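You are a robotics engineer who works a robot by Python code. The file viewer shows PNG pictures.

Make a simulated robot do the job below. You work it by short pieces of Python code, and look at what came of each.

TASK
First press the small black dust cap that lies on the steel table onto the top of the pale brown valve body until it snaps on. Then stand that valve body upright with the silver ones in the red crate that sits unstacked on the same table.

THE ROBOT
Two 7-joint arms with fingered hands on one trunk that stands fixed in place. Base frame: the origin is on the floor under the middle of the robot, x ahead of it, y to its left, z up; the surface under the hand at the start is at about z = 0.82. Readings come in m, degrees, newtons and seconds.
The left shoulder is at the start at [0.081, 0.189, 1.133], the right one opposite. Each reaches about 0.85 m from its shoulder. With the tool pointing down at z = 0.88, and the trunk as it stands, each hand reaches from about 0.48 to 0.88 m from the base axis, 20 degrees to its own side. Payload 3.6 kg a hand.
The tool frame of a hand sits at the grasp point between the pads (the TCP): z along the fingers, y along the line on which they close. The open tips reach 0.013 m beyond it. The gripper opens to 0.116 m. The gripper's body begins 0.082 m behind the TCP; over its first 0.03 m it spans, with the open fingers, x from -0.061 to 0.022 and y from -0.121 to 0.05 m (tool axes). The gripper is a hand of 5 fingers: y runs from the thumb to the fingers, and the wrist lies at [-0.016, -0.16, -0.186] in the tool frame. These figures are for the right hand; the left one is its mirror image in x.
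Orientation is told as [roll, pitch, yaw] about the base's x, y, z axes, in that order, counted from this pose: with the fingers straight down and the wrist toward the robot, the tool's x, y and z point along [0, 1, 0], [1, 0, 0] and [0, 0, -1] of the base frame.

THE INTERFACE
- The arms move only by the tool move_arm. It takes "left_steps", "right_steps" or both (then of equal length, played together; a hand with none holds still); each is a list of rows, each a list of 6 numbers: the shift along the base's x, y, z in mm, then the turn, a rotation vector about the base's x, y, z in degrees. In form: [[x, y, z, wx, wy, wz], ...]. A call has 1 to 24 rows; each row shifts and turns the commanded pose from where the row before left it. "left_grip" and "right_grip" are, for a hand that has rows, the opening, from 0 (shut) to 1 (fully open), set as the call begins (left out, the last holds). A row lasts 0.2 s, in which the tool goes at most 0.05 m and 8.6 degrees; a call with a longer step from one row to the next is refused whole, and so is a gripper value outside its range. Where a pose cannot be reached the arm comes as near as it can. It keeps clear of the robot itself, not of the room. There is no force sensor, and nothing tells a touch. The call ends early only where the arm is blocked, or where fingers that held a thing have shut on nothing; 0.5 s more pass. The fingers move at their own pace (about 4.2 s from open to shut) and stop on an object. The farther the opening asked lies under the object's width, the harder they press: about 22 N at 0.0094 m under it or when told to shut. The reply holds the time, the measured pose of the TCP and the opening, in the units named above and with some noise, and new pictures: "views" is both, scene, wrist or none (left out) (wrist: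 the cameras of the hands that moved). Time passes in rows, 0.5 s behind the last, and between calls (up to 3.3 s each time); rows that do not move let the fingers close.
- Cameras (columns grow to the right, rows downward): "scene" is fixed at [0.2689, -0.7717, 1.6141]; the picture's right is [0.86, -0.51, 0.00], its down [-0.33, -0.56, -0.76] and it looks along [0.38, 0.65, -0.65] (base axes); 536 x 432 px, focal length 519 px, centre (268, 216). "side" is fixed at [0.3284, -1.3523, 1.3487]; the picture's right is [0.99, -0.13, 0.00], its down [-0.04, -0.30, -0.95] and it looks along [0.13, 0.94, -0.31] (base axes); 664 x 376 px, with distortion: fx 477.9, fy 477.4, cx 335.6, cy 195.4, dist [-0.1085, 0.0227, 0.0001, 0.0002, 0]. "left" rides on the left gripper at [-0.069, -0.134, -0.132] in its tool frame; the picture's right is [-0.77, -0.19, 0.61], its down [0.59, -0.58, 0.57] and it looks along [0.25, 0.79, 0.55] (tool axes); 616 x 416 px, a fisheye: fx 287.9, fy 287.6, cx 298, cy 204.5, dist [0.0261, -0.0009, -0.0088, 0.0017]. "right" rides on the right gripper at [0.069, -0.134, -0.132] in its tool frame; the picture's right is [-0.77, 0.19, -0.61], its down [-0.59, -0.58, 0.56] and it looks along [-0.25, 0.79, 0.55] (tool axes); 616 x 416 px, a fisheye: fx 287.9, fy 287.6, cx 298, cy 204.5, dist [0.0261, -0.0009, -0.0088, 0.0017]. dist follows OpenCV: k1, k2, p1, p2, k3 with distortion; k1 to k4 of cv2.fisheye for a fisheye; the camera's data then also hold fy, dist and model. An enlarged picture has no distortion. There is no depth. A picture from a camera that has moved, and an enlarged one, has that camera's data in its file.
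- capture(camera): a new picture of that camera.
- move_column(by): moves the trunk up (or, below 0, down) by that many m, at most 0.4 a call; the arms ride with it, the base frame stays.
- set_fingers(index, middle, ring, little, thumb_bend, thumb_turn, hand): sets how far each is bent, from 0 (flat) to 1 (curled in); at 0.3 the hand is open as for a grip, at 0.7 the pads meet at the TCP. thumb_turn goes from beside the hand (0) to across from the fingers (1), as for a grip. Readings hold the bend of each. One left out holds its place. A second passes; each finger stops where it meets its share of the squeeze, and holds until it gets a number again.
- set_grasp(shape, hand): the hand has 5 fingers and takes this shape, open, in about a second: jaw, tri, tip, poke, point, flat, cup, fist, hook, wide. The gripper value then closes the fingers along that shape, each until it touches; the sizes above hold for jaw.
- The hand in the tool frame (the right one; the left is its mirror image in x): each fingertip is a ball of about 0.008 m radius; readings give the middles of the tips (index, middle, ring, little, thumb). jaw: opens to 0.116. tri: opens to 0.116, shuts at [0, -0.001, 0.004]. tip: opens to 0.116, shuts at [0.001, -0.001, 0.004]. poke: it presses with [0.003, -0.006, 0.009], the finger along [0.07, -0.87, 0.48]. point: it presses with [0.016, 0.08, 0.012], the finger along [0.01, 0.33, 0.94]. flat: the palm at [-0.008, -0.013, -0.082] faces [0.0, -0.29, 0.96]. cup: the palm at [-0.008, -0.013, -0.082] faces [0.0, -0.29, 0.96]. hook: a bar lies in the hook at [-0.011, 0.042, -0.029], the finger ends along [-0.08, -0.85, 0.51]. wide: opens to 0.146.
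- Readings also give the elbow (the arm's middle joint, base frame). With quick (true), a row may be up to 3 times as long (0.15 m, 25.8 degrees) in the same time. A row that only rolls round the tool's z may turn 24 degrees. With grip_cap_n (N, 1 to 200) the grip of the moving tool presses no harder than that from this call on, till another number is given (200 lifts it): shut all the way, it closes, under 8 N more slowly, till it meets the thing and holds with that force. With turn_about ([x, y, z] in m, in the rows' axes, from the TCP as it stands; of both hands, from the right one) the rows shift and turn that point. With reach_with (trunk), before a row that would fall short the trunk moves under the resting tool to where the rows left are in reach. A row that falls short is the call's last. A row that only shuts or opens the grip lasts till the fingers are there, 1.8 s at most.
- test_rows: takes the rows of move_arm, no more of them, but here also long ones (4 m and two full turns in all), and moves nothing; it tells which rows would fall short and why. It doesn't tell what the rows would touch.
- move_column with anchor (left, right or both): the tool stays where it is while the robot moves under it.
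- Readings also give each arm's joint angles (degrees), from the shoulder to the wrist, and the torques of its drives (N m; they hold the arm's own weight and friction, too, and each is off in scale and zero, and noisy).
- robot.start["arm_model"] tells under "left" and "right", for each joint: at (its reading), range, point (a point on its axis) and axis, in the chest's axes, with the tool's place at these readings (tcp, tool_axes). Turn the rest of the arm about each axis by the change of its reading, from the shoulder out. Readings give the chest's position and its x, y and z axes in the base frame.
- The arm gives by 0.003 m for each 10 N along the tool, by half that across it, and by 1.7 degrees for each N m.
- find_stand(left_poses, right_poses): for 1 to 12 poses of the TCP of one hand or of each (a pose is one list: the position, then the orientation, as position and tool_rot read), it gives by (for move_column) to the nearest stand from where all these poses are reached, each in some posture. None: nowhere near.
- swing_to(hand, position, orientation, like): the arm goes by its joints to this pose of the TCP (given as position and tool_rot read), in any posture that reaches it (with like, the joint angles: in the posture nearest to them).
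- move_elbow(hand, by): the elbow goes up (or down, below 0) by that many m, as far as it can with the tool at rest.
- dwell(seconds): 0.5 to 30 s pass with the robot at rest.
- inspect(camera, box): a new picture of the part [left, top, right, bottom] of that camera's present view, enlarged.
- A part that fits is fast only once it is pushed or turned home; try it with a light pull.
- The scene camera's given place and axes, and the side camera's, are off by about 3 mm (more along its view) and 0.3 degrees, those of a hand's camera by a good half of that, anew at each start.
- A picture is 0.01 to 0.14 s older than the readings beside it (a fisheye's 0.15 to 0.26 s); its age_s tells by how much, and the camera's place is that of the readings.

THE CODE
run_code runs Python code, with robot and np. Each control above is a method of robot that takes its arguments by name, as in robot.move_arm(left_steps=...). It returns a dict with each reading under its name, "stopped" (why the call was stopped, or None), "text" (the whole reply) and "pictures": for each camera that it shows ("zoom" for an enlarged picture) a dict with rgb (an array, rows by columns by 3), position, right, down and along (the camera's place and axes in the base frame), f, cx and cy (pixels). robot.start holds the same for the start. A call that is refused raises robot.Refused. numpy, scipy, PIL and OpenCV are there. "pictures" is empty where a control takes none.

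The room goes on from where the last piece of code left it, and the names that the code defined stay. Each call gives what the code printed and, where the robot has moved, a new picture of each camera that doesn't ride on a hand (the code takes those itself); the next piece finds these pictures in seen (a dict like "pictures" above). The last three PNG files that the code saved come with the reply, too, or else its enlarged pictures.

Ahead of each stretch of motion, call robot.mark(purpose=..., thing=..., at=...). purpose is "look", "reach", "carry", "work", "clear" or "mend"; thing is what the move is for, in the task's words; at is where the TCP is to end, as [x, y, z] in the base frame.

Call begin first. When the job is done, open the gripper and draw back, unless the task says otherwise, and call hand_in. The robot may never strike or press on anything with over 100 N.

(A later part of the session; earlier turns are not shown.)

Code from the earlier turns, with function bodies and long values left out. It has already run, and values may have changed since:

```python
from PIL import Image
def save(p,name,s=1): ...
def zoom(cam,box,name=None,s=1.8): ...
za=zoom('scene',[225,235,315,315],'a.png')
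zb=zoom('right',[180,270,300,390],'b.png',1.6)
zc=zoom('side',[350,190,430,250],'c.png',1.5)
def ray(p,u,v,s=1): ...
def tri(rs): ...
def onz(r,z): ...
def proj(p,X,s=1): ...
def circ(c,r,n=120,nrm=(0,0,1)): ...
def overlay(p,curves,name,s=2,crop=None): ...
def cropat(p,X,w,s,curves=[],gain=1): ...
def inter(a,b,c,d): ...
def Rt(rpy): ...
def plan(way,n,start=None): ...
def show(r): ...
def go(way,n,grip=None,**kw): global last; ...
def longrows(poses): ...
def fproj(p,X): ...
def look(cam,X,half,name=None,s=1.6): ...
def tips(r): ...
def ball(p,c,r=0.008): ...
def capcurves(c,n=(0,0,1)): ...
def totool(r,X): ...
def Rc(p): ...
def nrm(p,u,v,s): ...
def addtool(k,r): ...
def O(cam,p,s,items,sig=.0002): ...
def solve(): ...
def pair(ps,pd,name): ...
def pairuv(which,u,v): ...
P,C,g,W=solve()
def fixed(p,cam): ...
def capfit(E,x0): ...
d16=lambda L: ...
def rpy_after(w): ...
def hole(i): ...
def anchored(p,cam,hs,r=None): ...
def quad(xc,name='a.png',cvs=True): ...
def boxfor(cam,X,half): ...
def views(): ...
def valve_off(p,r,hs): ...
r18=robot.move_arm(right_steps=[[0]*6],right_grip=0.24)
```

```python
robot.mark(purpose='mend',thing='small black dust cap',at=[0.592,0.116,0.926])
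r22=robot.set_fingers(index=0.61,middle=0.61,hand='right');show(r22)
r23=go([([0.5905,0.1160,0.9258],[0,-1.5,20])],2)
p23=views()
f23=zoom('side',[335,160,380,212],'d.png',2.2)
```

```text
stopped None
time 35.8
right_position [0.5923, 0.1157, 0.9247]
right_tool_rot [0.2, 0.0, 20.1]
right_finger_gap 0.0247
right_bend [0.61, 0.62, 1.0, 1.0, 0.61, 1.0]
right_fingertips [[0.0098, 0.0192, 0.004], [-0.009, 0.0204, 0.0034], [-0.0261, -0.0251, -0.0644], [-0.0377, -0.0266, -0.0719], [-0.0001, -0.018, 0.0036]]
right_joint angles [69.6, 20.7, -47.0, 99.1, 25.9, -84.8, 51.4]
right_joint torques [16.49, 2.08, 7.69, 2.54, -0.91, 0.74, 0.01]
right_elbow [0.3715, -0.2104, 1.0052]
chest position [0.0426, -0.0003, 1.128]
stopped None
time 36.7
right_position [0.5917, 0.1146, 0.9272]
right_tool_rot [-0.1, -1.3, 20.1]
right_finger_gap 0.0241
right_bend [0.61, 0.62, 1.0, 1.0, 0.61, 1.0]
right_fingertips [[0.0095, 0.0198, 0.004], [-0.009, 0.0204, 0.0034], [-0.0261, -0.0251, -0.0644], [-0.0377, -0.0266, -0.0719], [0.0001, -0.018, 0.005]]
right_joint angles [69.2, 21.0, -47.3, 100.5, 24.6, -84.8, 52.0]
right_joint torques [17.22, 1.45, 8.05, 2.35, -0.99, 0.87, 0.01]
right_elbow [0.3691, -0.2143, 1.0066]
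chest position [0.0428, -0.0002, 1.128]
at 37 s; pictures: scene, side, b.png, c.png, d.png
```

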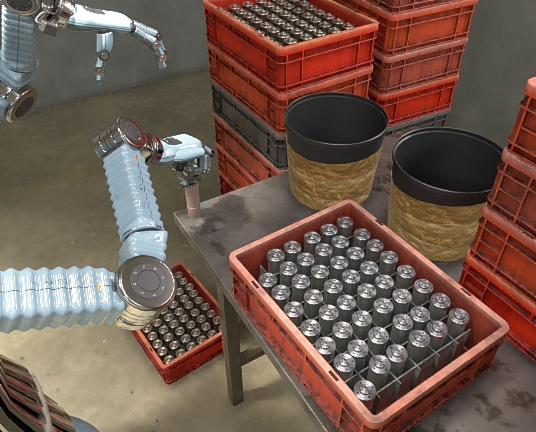

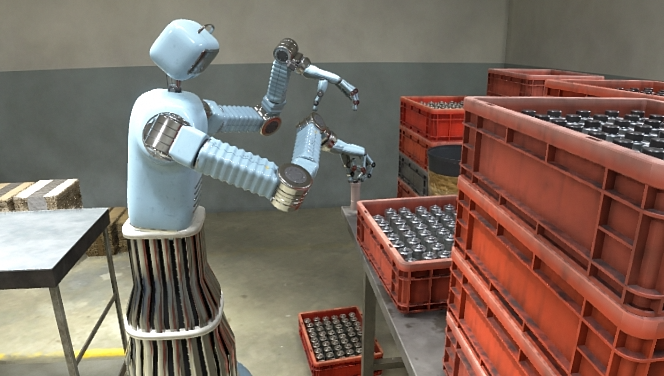

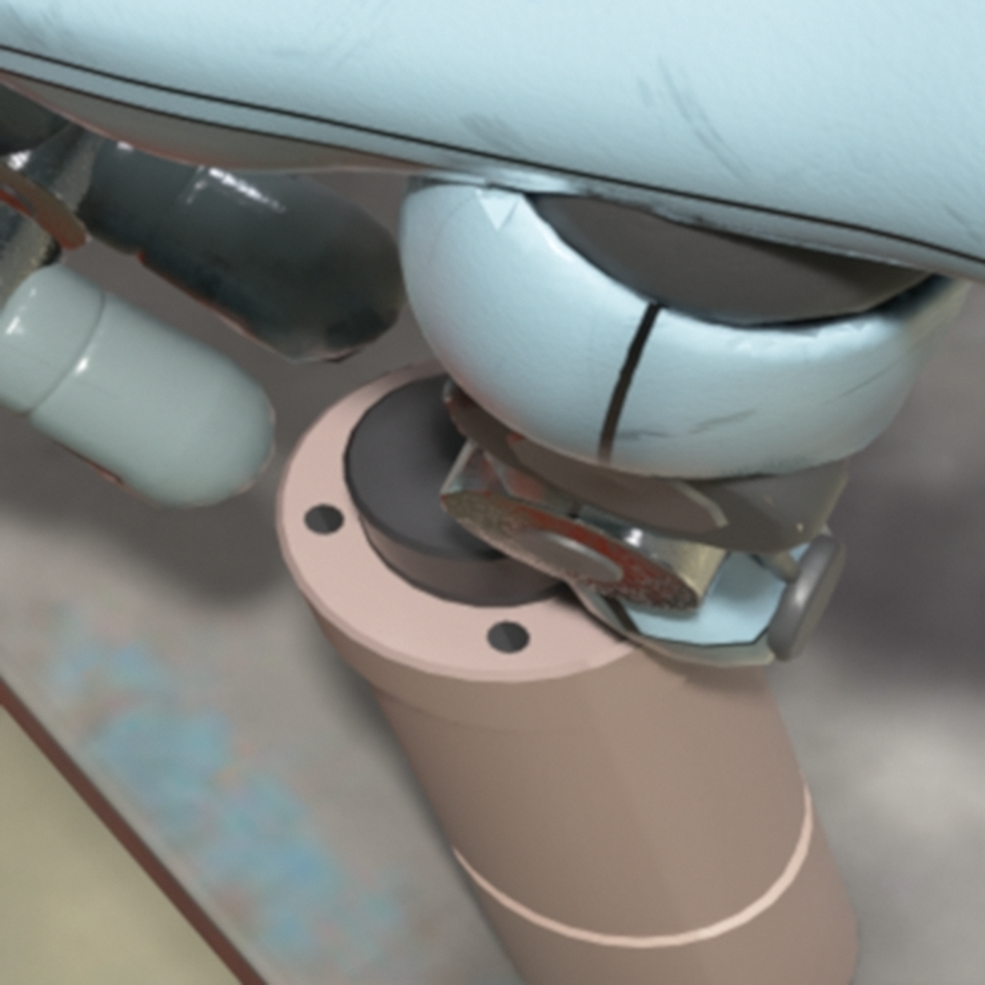

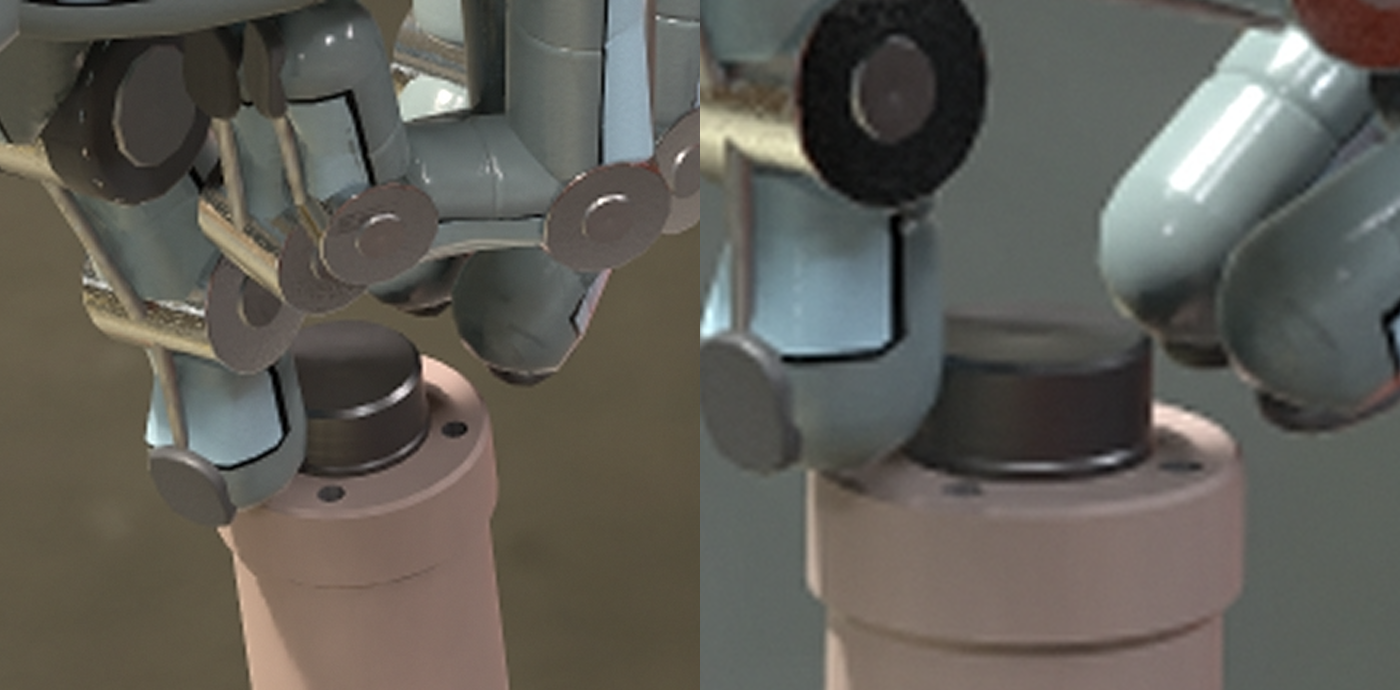

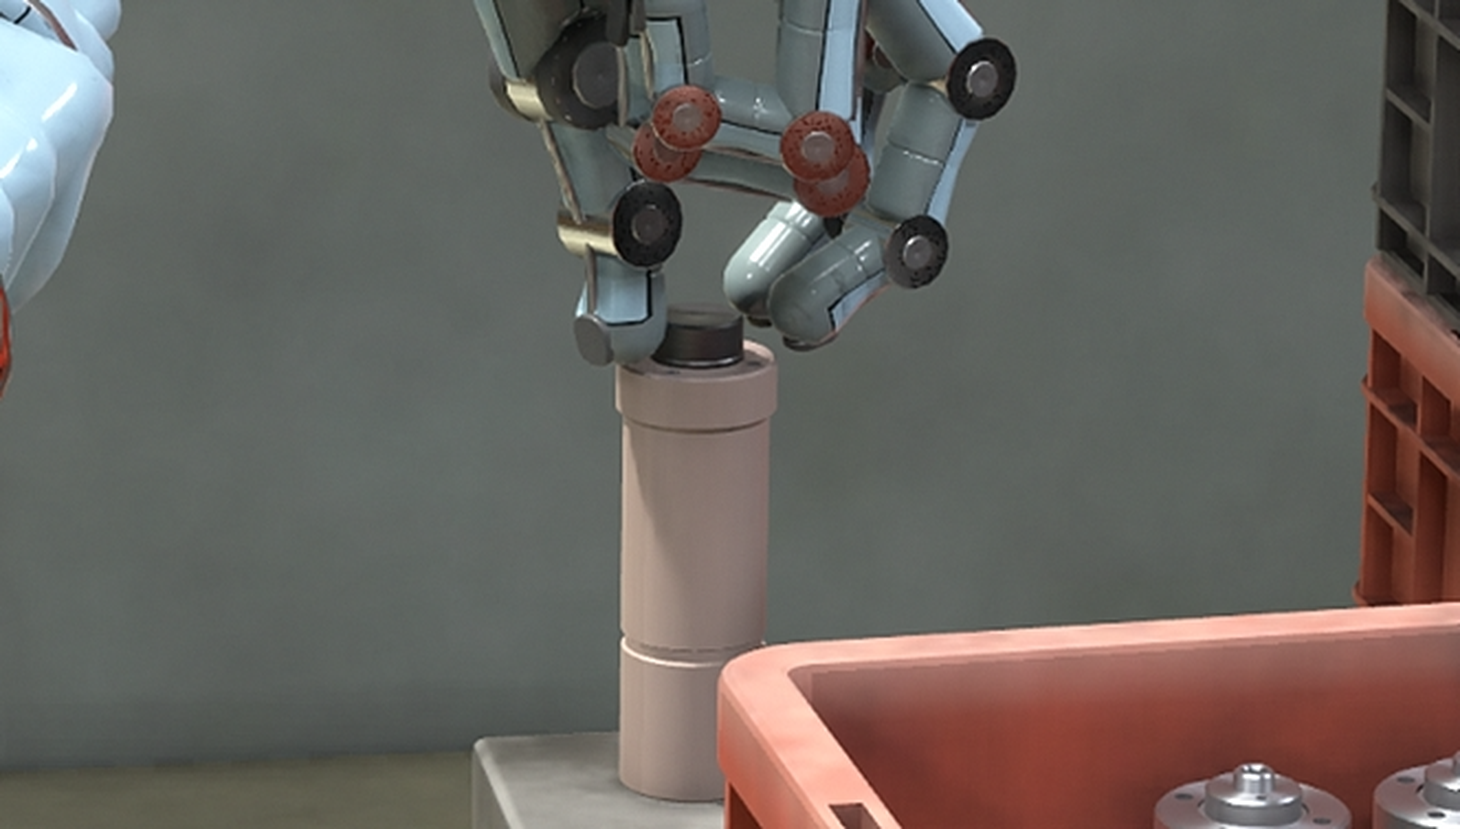

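```python
robot.mark(purpose='work',thing='small black dust cap',at=[0.591,0.116,0.926])
r24=go([([0.5904,0.1165,0.9243],[0,-1.5,20])],2)
r25=robot.set_fingers(index=0.74,middle=0.74,hand='right');show(r25)
p25=views()
f25=zoom('side',[335,160,380,212],'d.png',2.2)
```

```text
stopped None
time 37.3
right_position [0.5919, 0.1157, 0.9269]
right_tool_rot [-0.1, -1.3, 20.1]
right_finger_gap 0.0242
right_bend [0.61, 0.62, 1.0, 1.0, 0.61, 1.0]
right_fingertips [[0.0095, 0.0198, 0.004], [-0.009, 0.0204, 0.0034], [-0.0261, -0.0251, -0.0644], [-0.0377, -0.0266, -0.0719], [0.0001, -0.018, 0.005]]
right_joint angles [69.1, 20.9, -47.4, 100.3, 24.5, -84.6, 51.9]
right_joint torques [17.19, 1.52, 7.86, 2.49, -0.9, 0.82, 0.02]
right_elbow [0.3669, -0.2149, 1.0042]
chest position [0.0427, -0.0003, 1.128]
stopped None
time 38.6
right_position [0.5923, 0.1157, 0.9267]
right_tool_rot [-0.1, -1.3, 20.1]
right_finger_gap 0.0162
right_bend [0.7, 0.7, 1.0, 1.0, 0.66, 1.0]
right_fingertips [[0.0088, 0.01, 0.0019], [-0.0096, 0.0103, 0.0013], [-0.0261, -0.0251, -0.0644], [-0.0377, -0.0266, -0.0719], [-0.0006, -0.0199, 0.0047]]
right_joint angles [69.1, 20.9, -47.4, 100.2, 24.5, -84.6, 51.9]
right_joint torques [17.38, 1.15, 7.53, 2.75, -0.68, 0.66, 0.03]
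right_elbow [0.3669, -0.2149, 1.0042]
chest position [0.0429, -0.0002, 1.128]
at 39 s; pictures: scene, side, b.png, c.png, d.png
```

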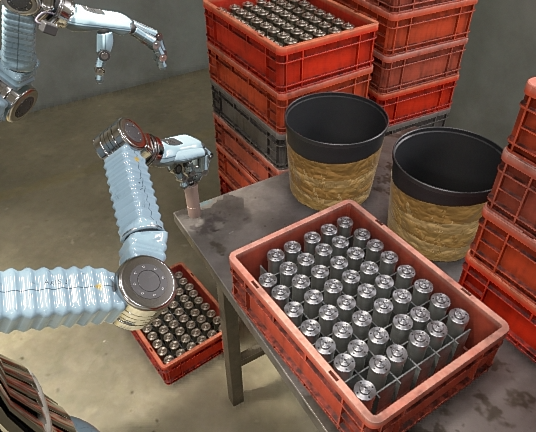

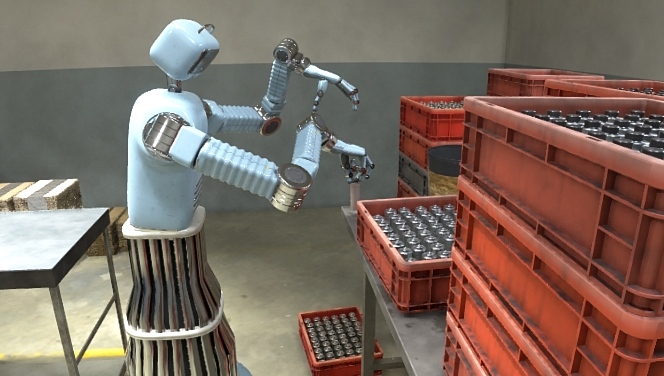

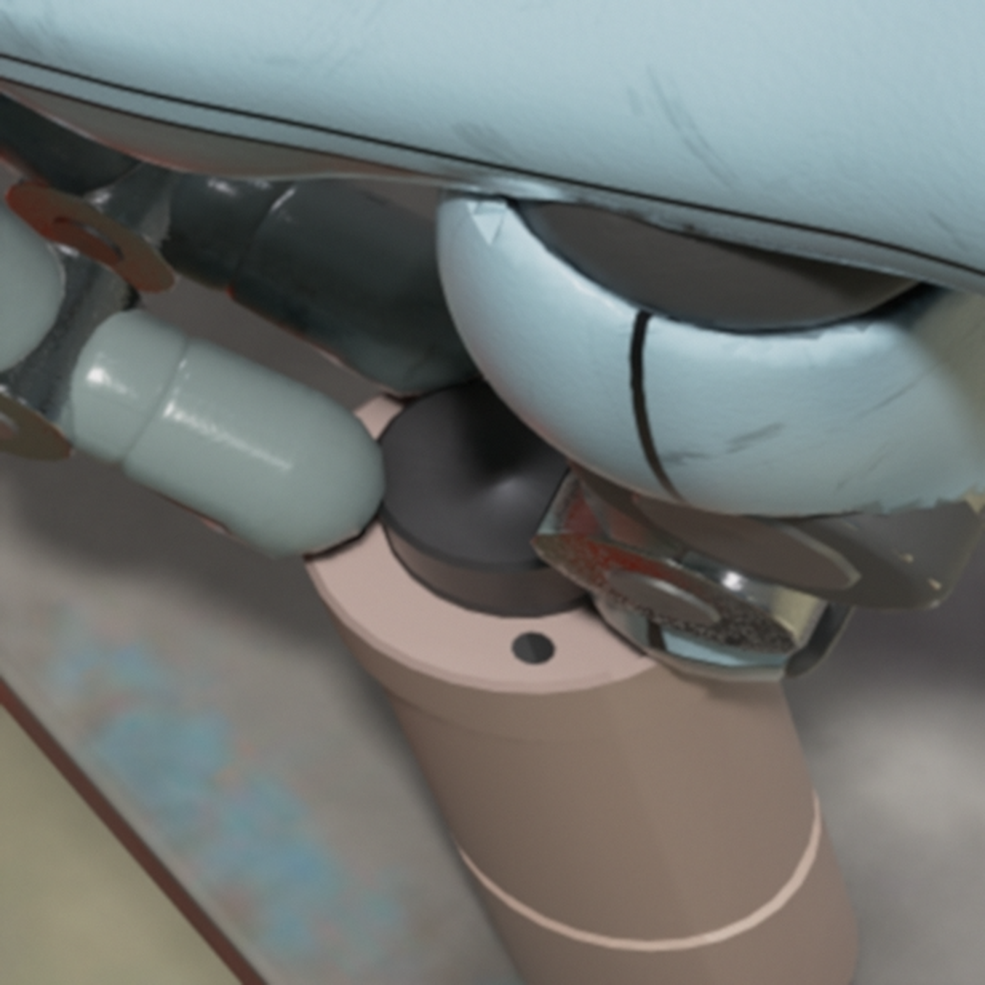

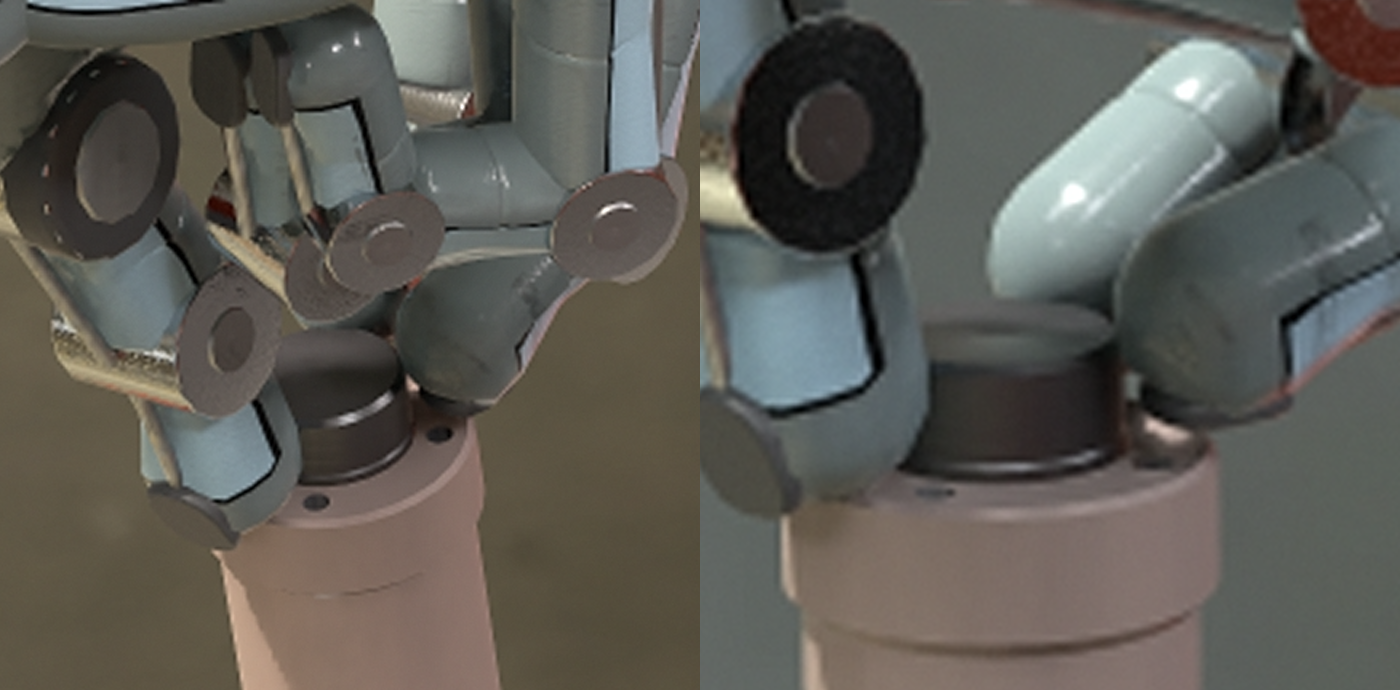

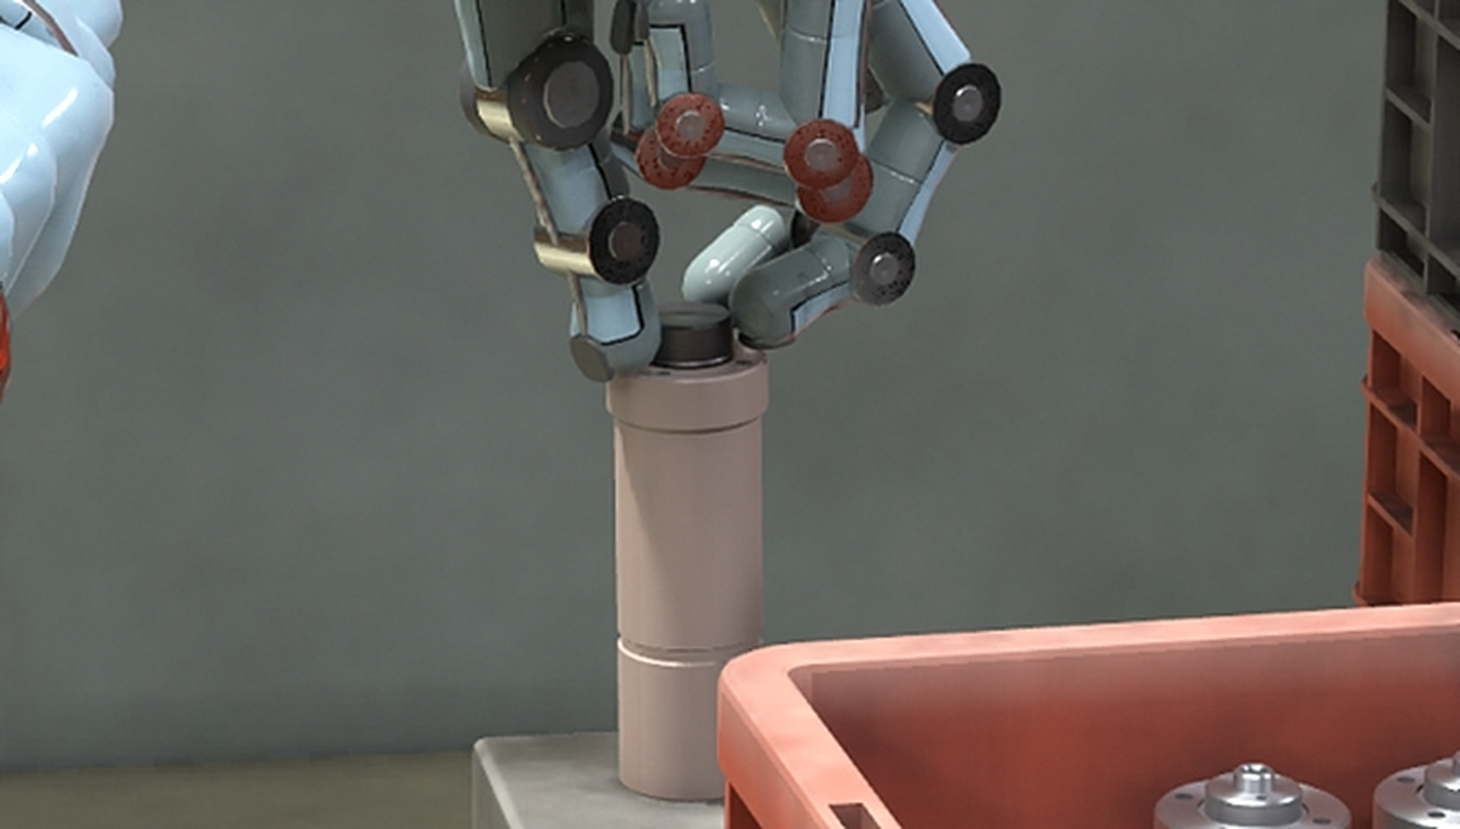

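```python
robot.mark(purpose='work',thing='small black dust cap',at=[0.592,0.116,0.929])
r26=go([([0.5908,0.1168,0.9283],[0,-1.5,20])],4)
p26=views()
f26=zoom('side',[335,160,380,212],'d.png',2.2)
```

```text
stopped None
time 39.9
right_position [0.5936, 0.1154, 0.9281]
right_tool_rot [-0.1, -1.3, 20.1]
right_finger_gap 0.0154
right_bend [0.7, 0.7, 1.0, 1.0, 0.66, 1.0]
right_fingertips [[0.009, 0.0102, 0.0008], [-0.0096, 0.0103, 0.0013], [-0.0261, -0.0251, -0.0644], [-0.0377, -0.0266, -0.0719], [-0.0001, -0.0187, 0.0049]]
right_joint angles [69.5, 20.8, -47.1, 100.1, 24.8, -84.9, 51.8]
right_joint torques [19.11, 1.22, 8.99, 3.31, -1.1, 1.03, 0.04]
right_elbow [0.3663, -0.2128, 1.0067]
chest position [0.0431, -0.0001, 1.128]
at 40 s; pictures: scene, side, b.png, c.png, d.png
```

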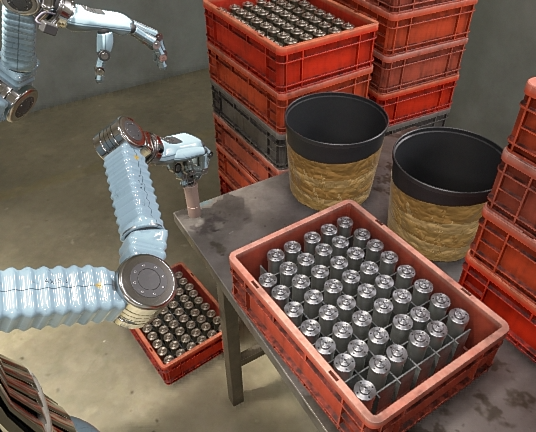

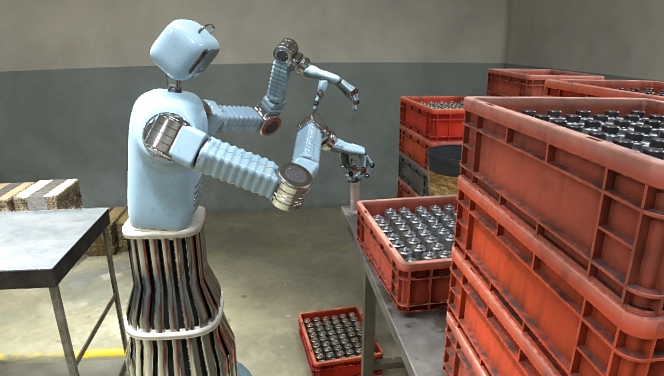

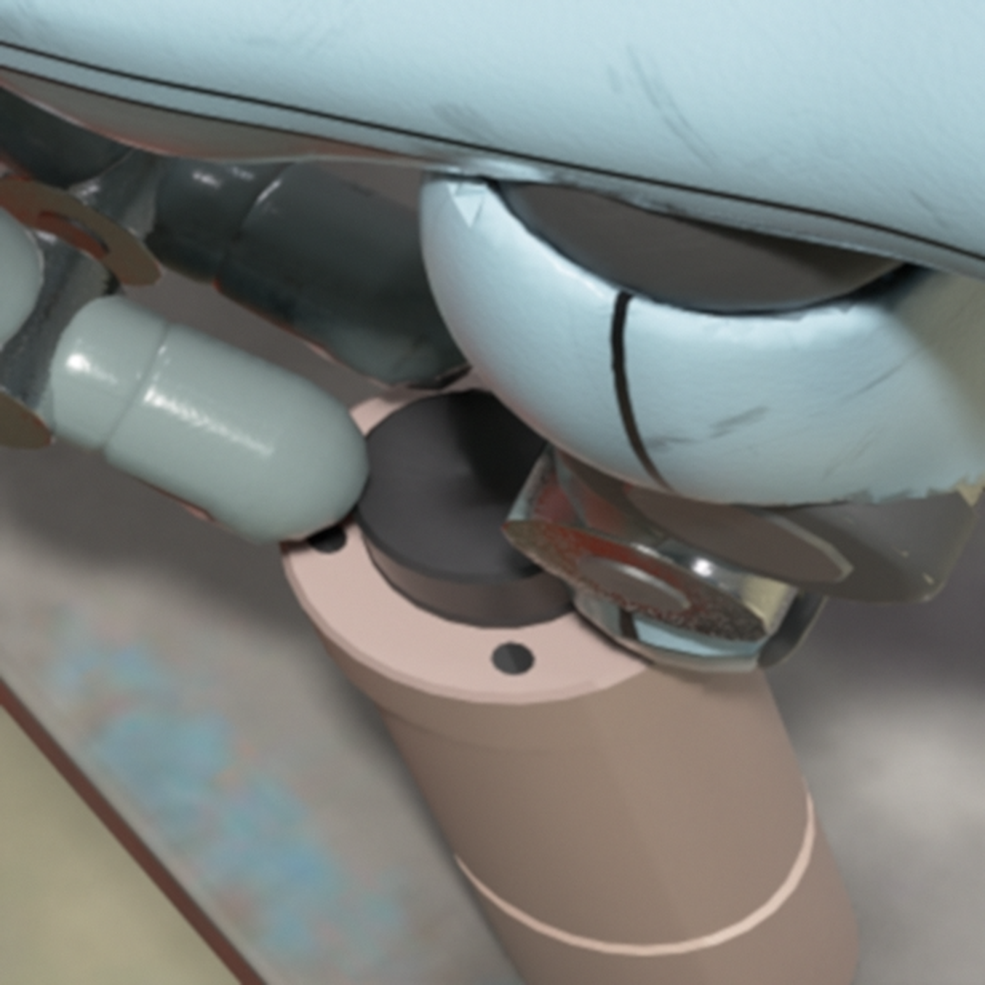

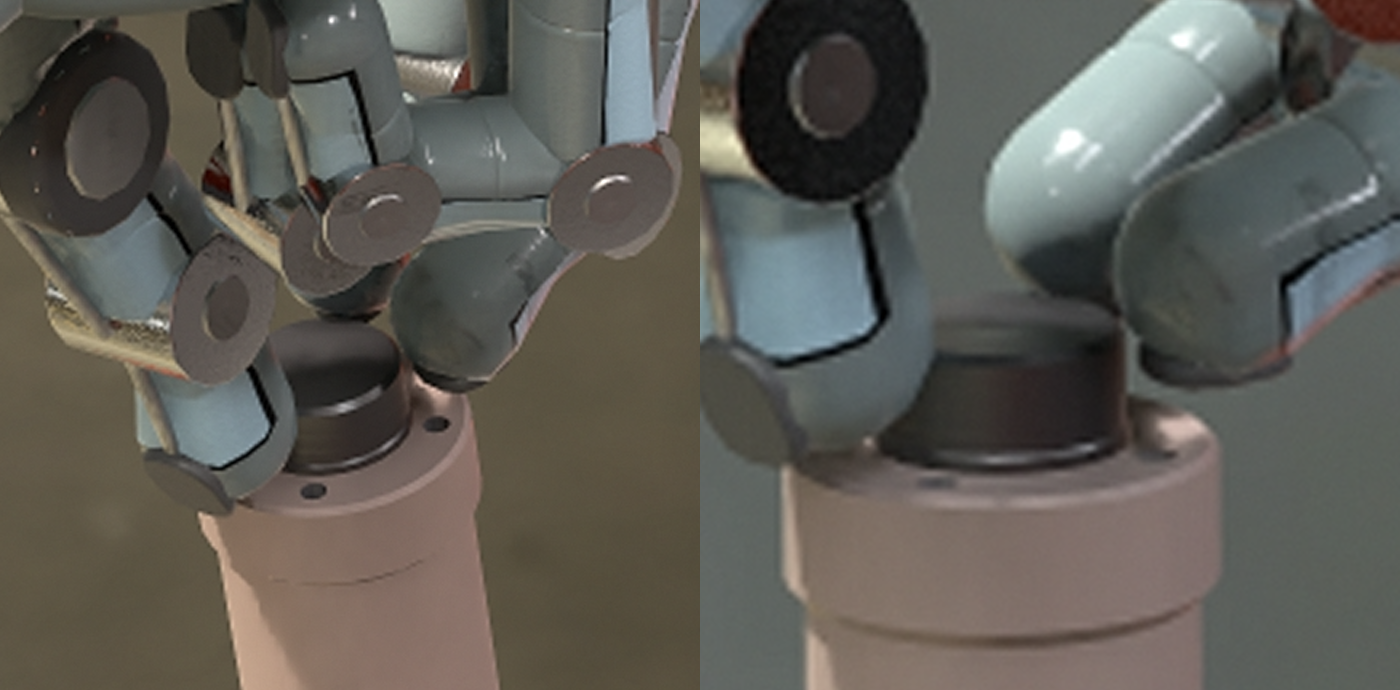

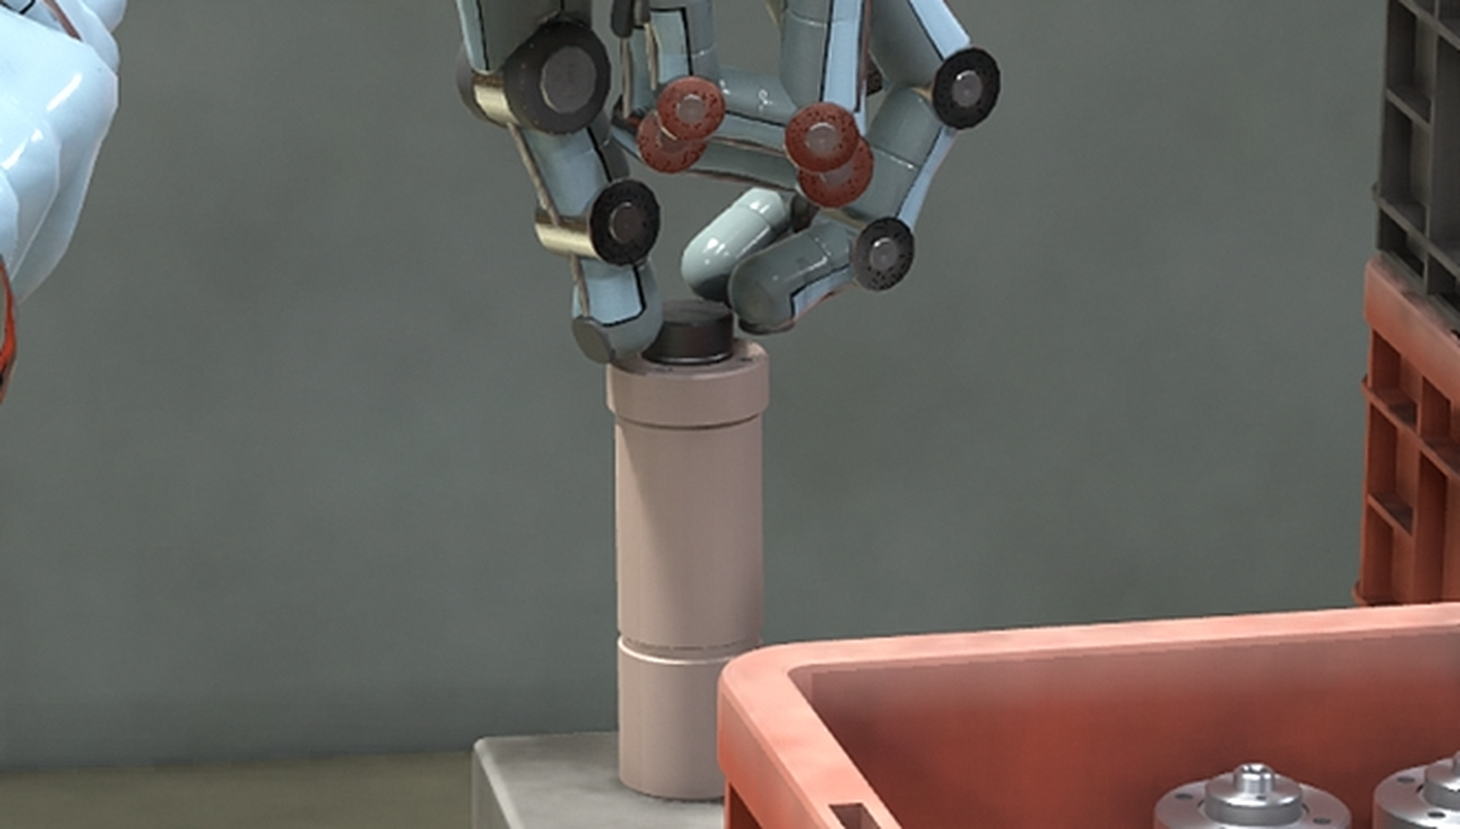

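```python
robot.mark(purpose='reach',thing='pale brown valve body',at=[0.589,0.115,0.912])
r27=go([([0.5890,0.1155,0.9283],[0,-1.5,20])],5,grip=0.36)
p27=views()
f27=zoom('side',[335,160,380,212],'d.png',2.2);save(p27[0],'a.png',1.6)
```

```text
stopped None
time 42.2
right_position [0.5909, 0.1151, 0.9293]
right_tool_rot [-0.1, -1.3, 20.1]
right_finger_gap 0.0425
right_bend [0.56, 0.56, 0.95, 0.96, 0.55, 1.0]
right_fingertips [[0.0099, 0.0286, 0.0042], [-0.0095, 0.0288, 0.0039], [-0.0257, -0.0261, -0.0513], [-0.0371, -0.0292, -0.0602], [0.0007, -0.0305, 0.0048]]
right_joint angles [69.4, 21.1, -47.0, 100.8, 24.8, -85.2, 51.9]
right_joint torques [17.31, 2.08, 8.12, 2.9, -0.78, 0.73, -0.02]
right_elbow [0.3658, -0.2159, 1.0035]
chest position [0.0428, -0.0003, 1.128]
at 42 s; pictures: scene, side, c.png, d.png, a.png
```

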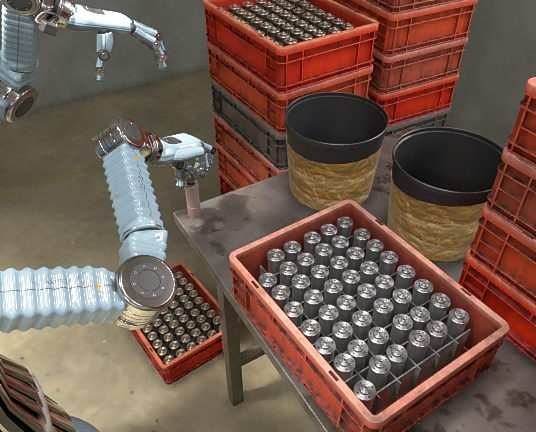

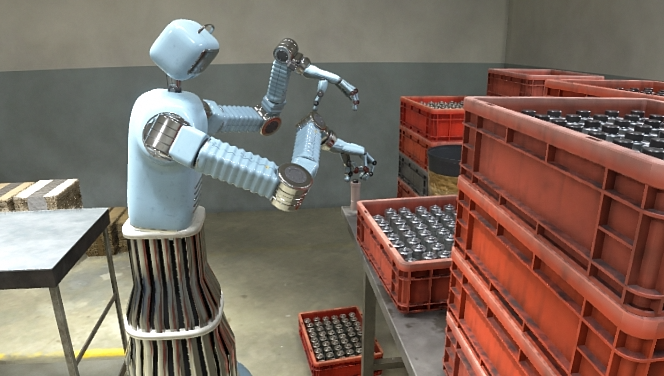

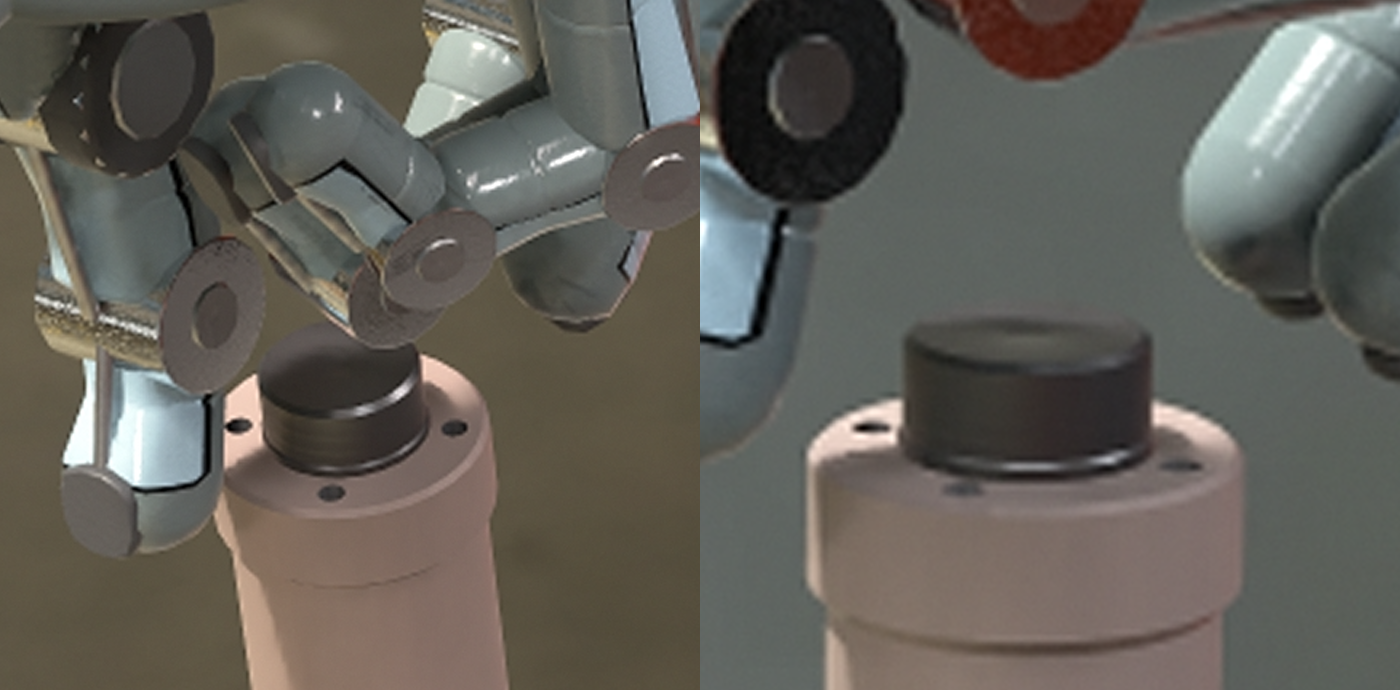

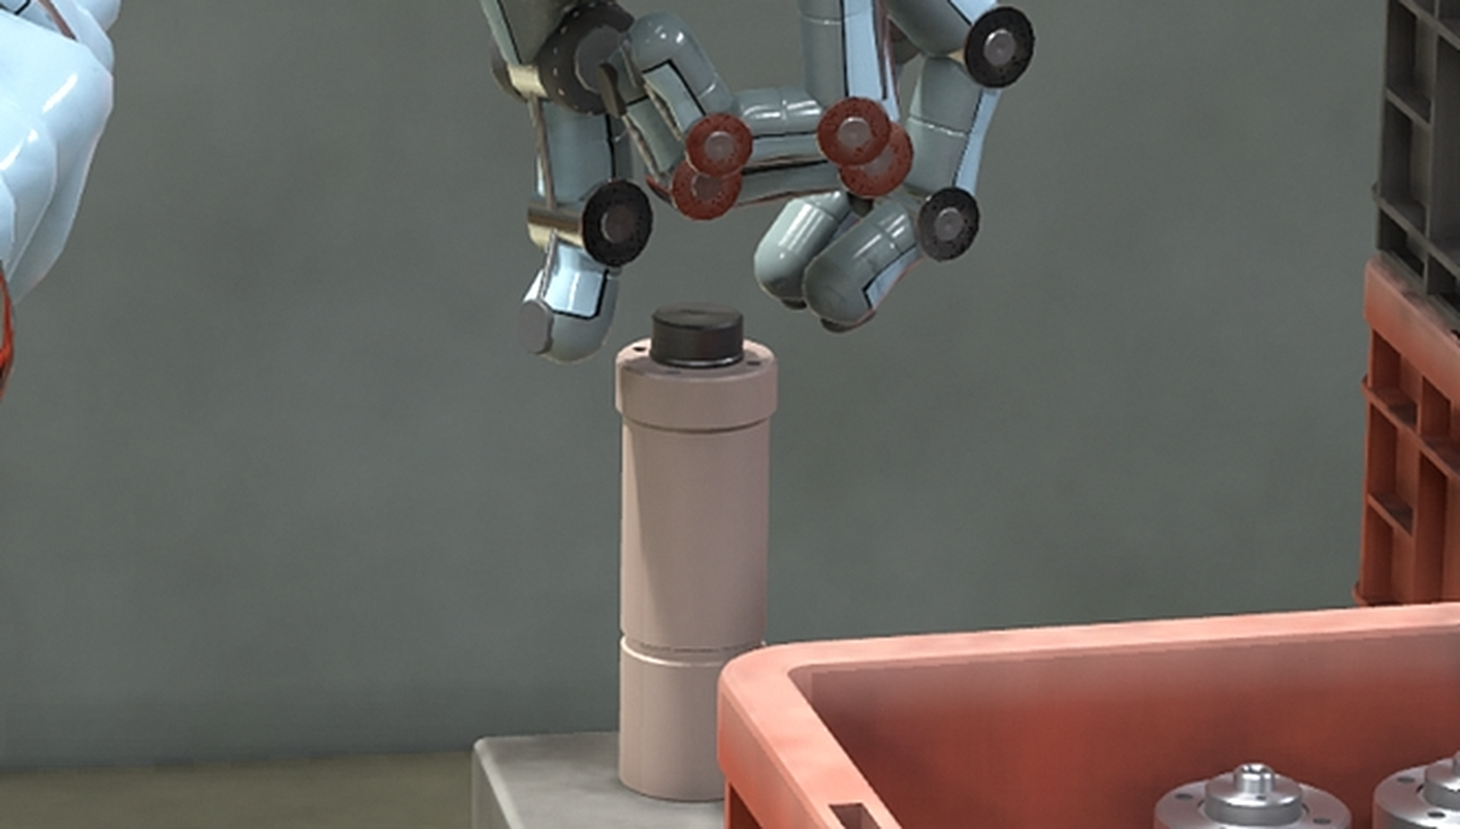

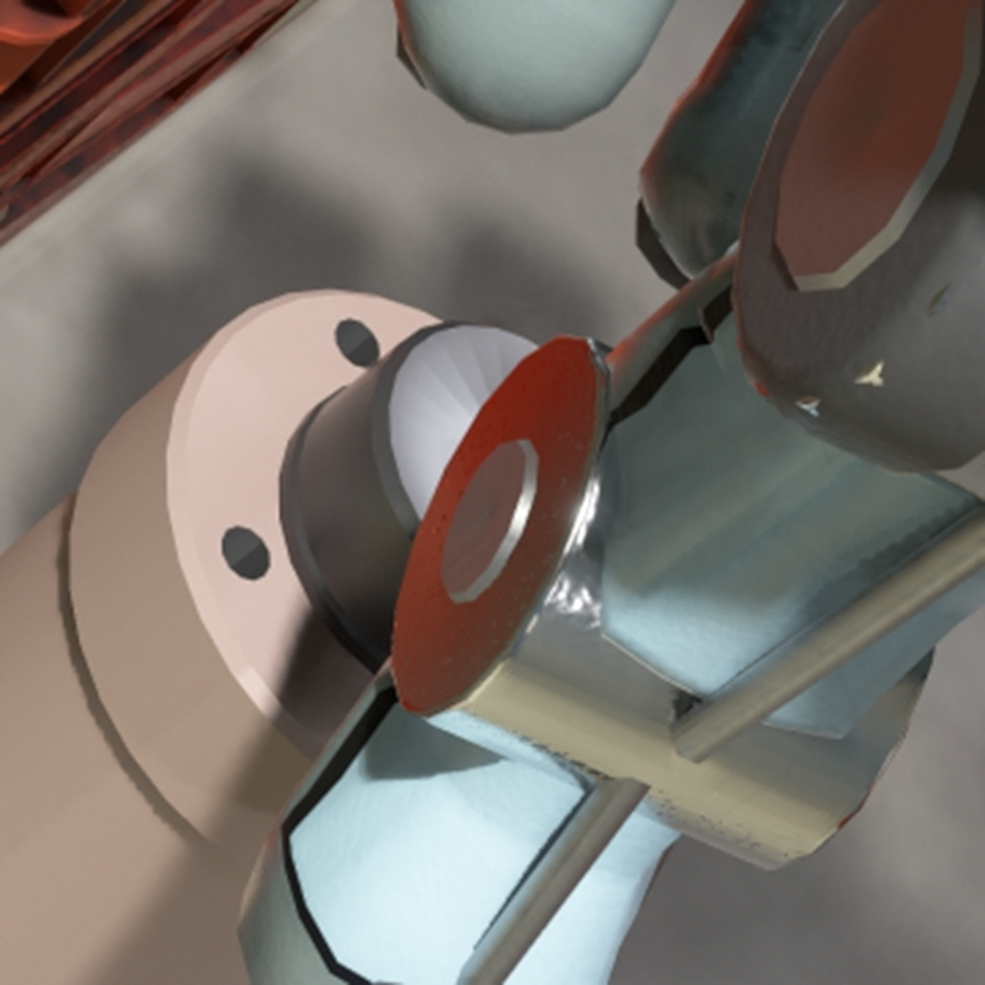

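```python
vo=valve_off(p27[0],r27,[(1,(357,342)),(2,(245,552))]);print(vo,r27['right_position'])
Za,Zb,Zc=fixed(za,'S'),fixed(zb,'T0'),fixed(zc,'D')
NB={}
NB['A']=tri([ray(Zb,542,199,1.6),ray(Za,539,166,1.8),ray(Zc,500,172,1.5)])
NB['B']=tri([ray(Zb,714,293,1.6),ray(Za,662,295,1.8),ray(Zc,544,221,1.5)])
print(NB)
zt_=NB['A'][0][2]
print('C',onz(ray(Za,461,408,1.8),zt_),onz(ray(Zc,384,235,1.5),zt_))
X,res=tri([ray(Zb,519,432,1.6),ray(Za,488.8,401.2,1.8)]);print('cross',X,res);zd=X[2]
zr=W['w:0'][2];print(zr)
for uv in ((535,10),(390,367),(332,515),(335,542),(350,556),(462,603),(985,848)): print('rim',onz(ray(Zb,*uv,1.6),zr))
for uv in ((160,188),(300,122),(580,2)): print('rim scene',onz(ray(Za,*uv,1.8),zr))
for uv in ((390,367),(462,603),(590,468),(566,295)): print('div',onz(ray(Zb,*uv,1.6),zd))
print('div end',onz(ray(Za,390,298,1.8),zd),onz(ray(Za,366,466,1.8),zd))
k=zoom('scene',[228,240,288,300]);q=dict(k);q['rgb']=(255*(k['rgb']/255.)**0.55);save(q,'a.png',2)
k2=look('left',[0.585,-0.18,0.93],35,'b.png')
```

```text
[[0.5913 0.1158 0.    ]
 [0.5911 0.1158 0.    ]] [0.5909, 0.1151, 0.9293]
{'A': (array([ 0.6344, -0.1768,  0.9239]), [array([ 0.,  0., -0.]), array([ 0.2, -0.1,  0. ]), array([-0.2,  0. , -0. ])]), 'B': (array([ 0.6366, -0.2181,  0.9238]), [array([0., 0., 0.]), array([ 0., -0.,  0.]), array([-0.1,  0. , -0. ])])}
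C [ 0.5894 -0.2235  0.9239] [ 0.59   -0.2232  0.9239]
cross [ 0.6085 -0.2008  0.8937] [array([-0.2, -0. , -0.1]), array([0.2, 0. , 0.1])]
0.9410255484361768
rim [ 0.6576 -0.1547  0.941 ]
rim [ 0.5835 -0.1584  0.941 ]
rim [ 0.5598 -0.1598  0.941 ]
rim [ 0.5567 -0.162   0.941 ]
rim [ 0.5559 -0.1651  0.941 ]
rim [ 0.5575 -0.1849  0.941 ]
rim [ 0.5624 -0.2914  0.941 ]
rim scene [ 0.5613 -0.1597  0.941 ]
rim scene [ 0.5926 -0.1578  0.941 ]
rim scene [ 0.6561 -0.1567  0.941 ]
div [ 0.6068 -0.1715  0.8937]
div [ 0.5765 -0.2024  0.8937]
div [ 0.609  -0.2176  0.8937]
div [ 0.6376 -0.1996  0.8937]
div end [ 0.6062 -0.1672  0.8937] [ 0.5802 -0.203   0.8937]
at 42 s; pictures: a.png, b.png
```

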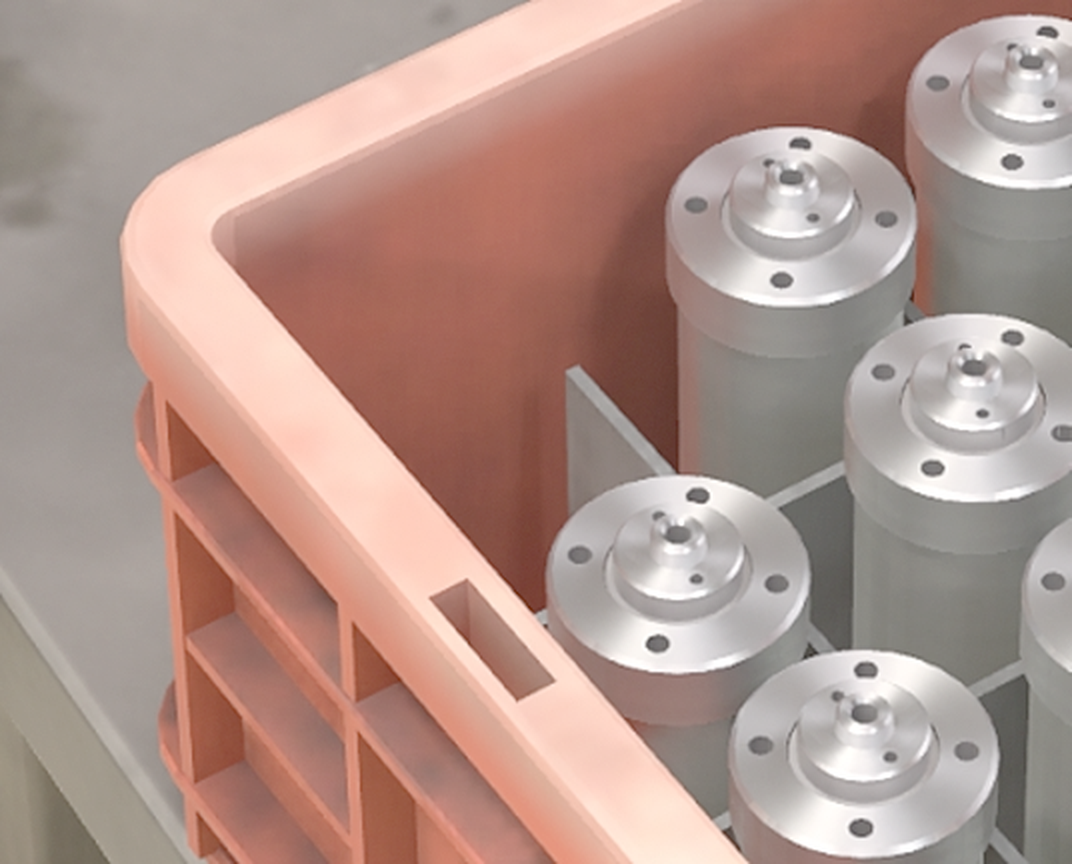

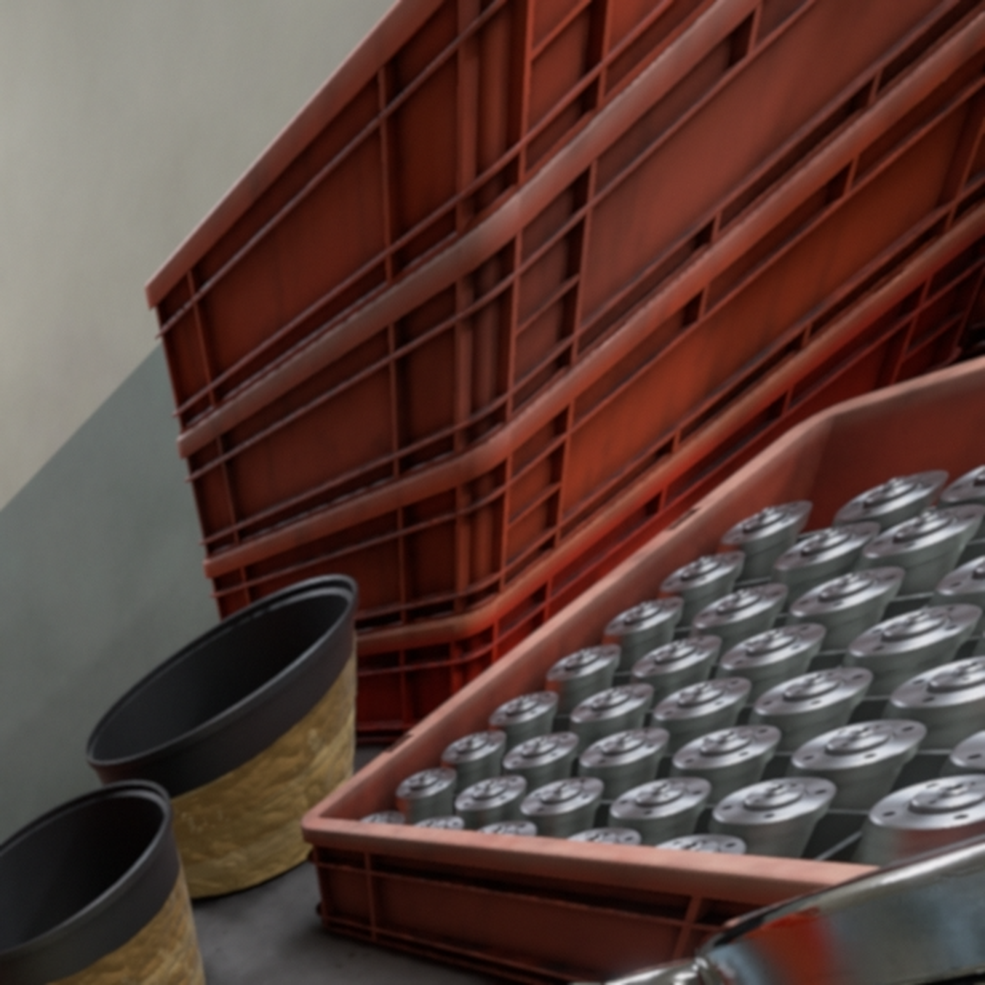

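```python
robot.mark(purpose='reach',thing='pale brown valve body',at=[0.589,0.115,0.9125])
r28=go([([0.5880,0.1155,0.9112],[0,-0.5,20])],5)
f28=zoom('side',[335,160,380,212],'a.png',2.2)
r29=robot.move_arm(right_steps=[[0]*6]*4,right_grip=0.0,grip_cap_n=20);show(r29)
p29=views()
f29=zoom('side',[335,160,380,212],'d.png',2.2)
```

```text
stopped None
time 43.5
right_position [0.5903, 0.1145, 0.9121]
right_tool_rot [0.0, -0.5, 20.2]
right_finger_gap 0.0425
right_bend [0.56, 0.56, 0.95, 0.96, 0.55, 1.0]
right_fingertips [[0.0099, 0.0286, 0.0042], [-0.0095, 0.0288, 0.0039], [-0.0257, -0.0261, -0.0513], [-0.0371, -0.0292, -0.0602], [0.0007, -0.0305, 0.0048]]
right_joint angles [67.9, 20.7, -48.0, 100.0, 23.9, -83.9, 51.9]
right_joint torques [16.82, 1.51, 7.89, 3.03, -0.91, 0.84, 0.07]
right_elbow [0.3664, -0.2158, 0.998]
chest position [0.0428, -0.0002, 1.128]
stopped None
time 45.3
right_position [0.5904, 0.1143, 0.9123]
right_tool_rot [0.0, -0.6, 20.1]
right_finger_gap 0.0259
right_bend [0.61, 0.61, 1.0, 1.0, 0.6, 1.0]
right_fingertips [[0.0108, 0.0212, 0.0033], [-0.0104, 0.0224, 0.0037], [-0.0255, -0.0283, -0.0617], [-0.0362, -0.0277, -0.0701], [0.0003, -0.0201, 0.0034]]
right_joint angles [67.8, 20.7, -48.0, 100.1, 23.8, -83.9, 52.0]
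right_joint torques [17.52, 1.37, 7.96, 2.85, -0.83, 0.81, 0.02]
right_elbow [0.3664, -0.2158, 0.998]
chest position [0.0428, -0.0002, 1.128]
at 45 s; pictures: scene, side, b.png, c.png, d.png
```

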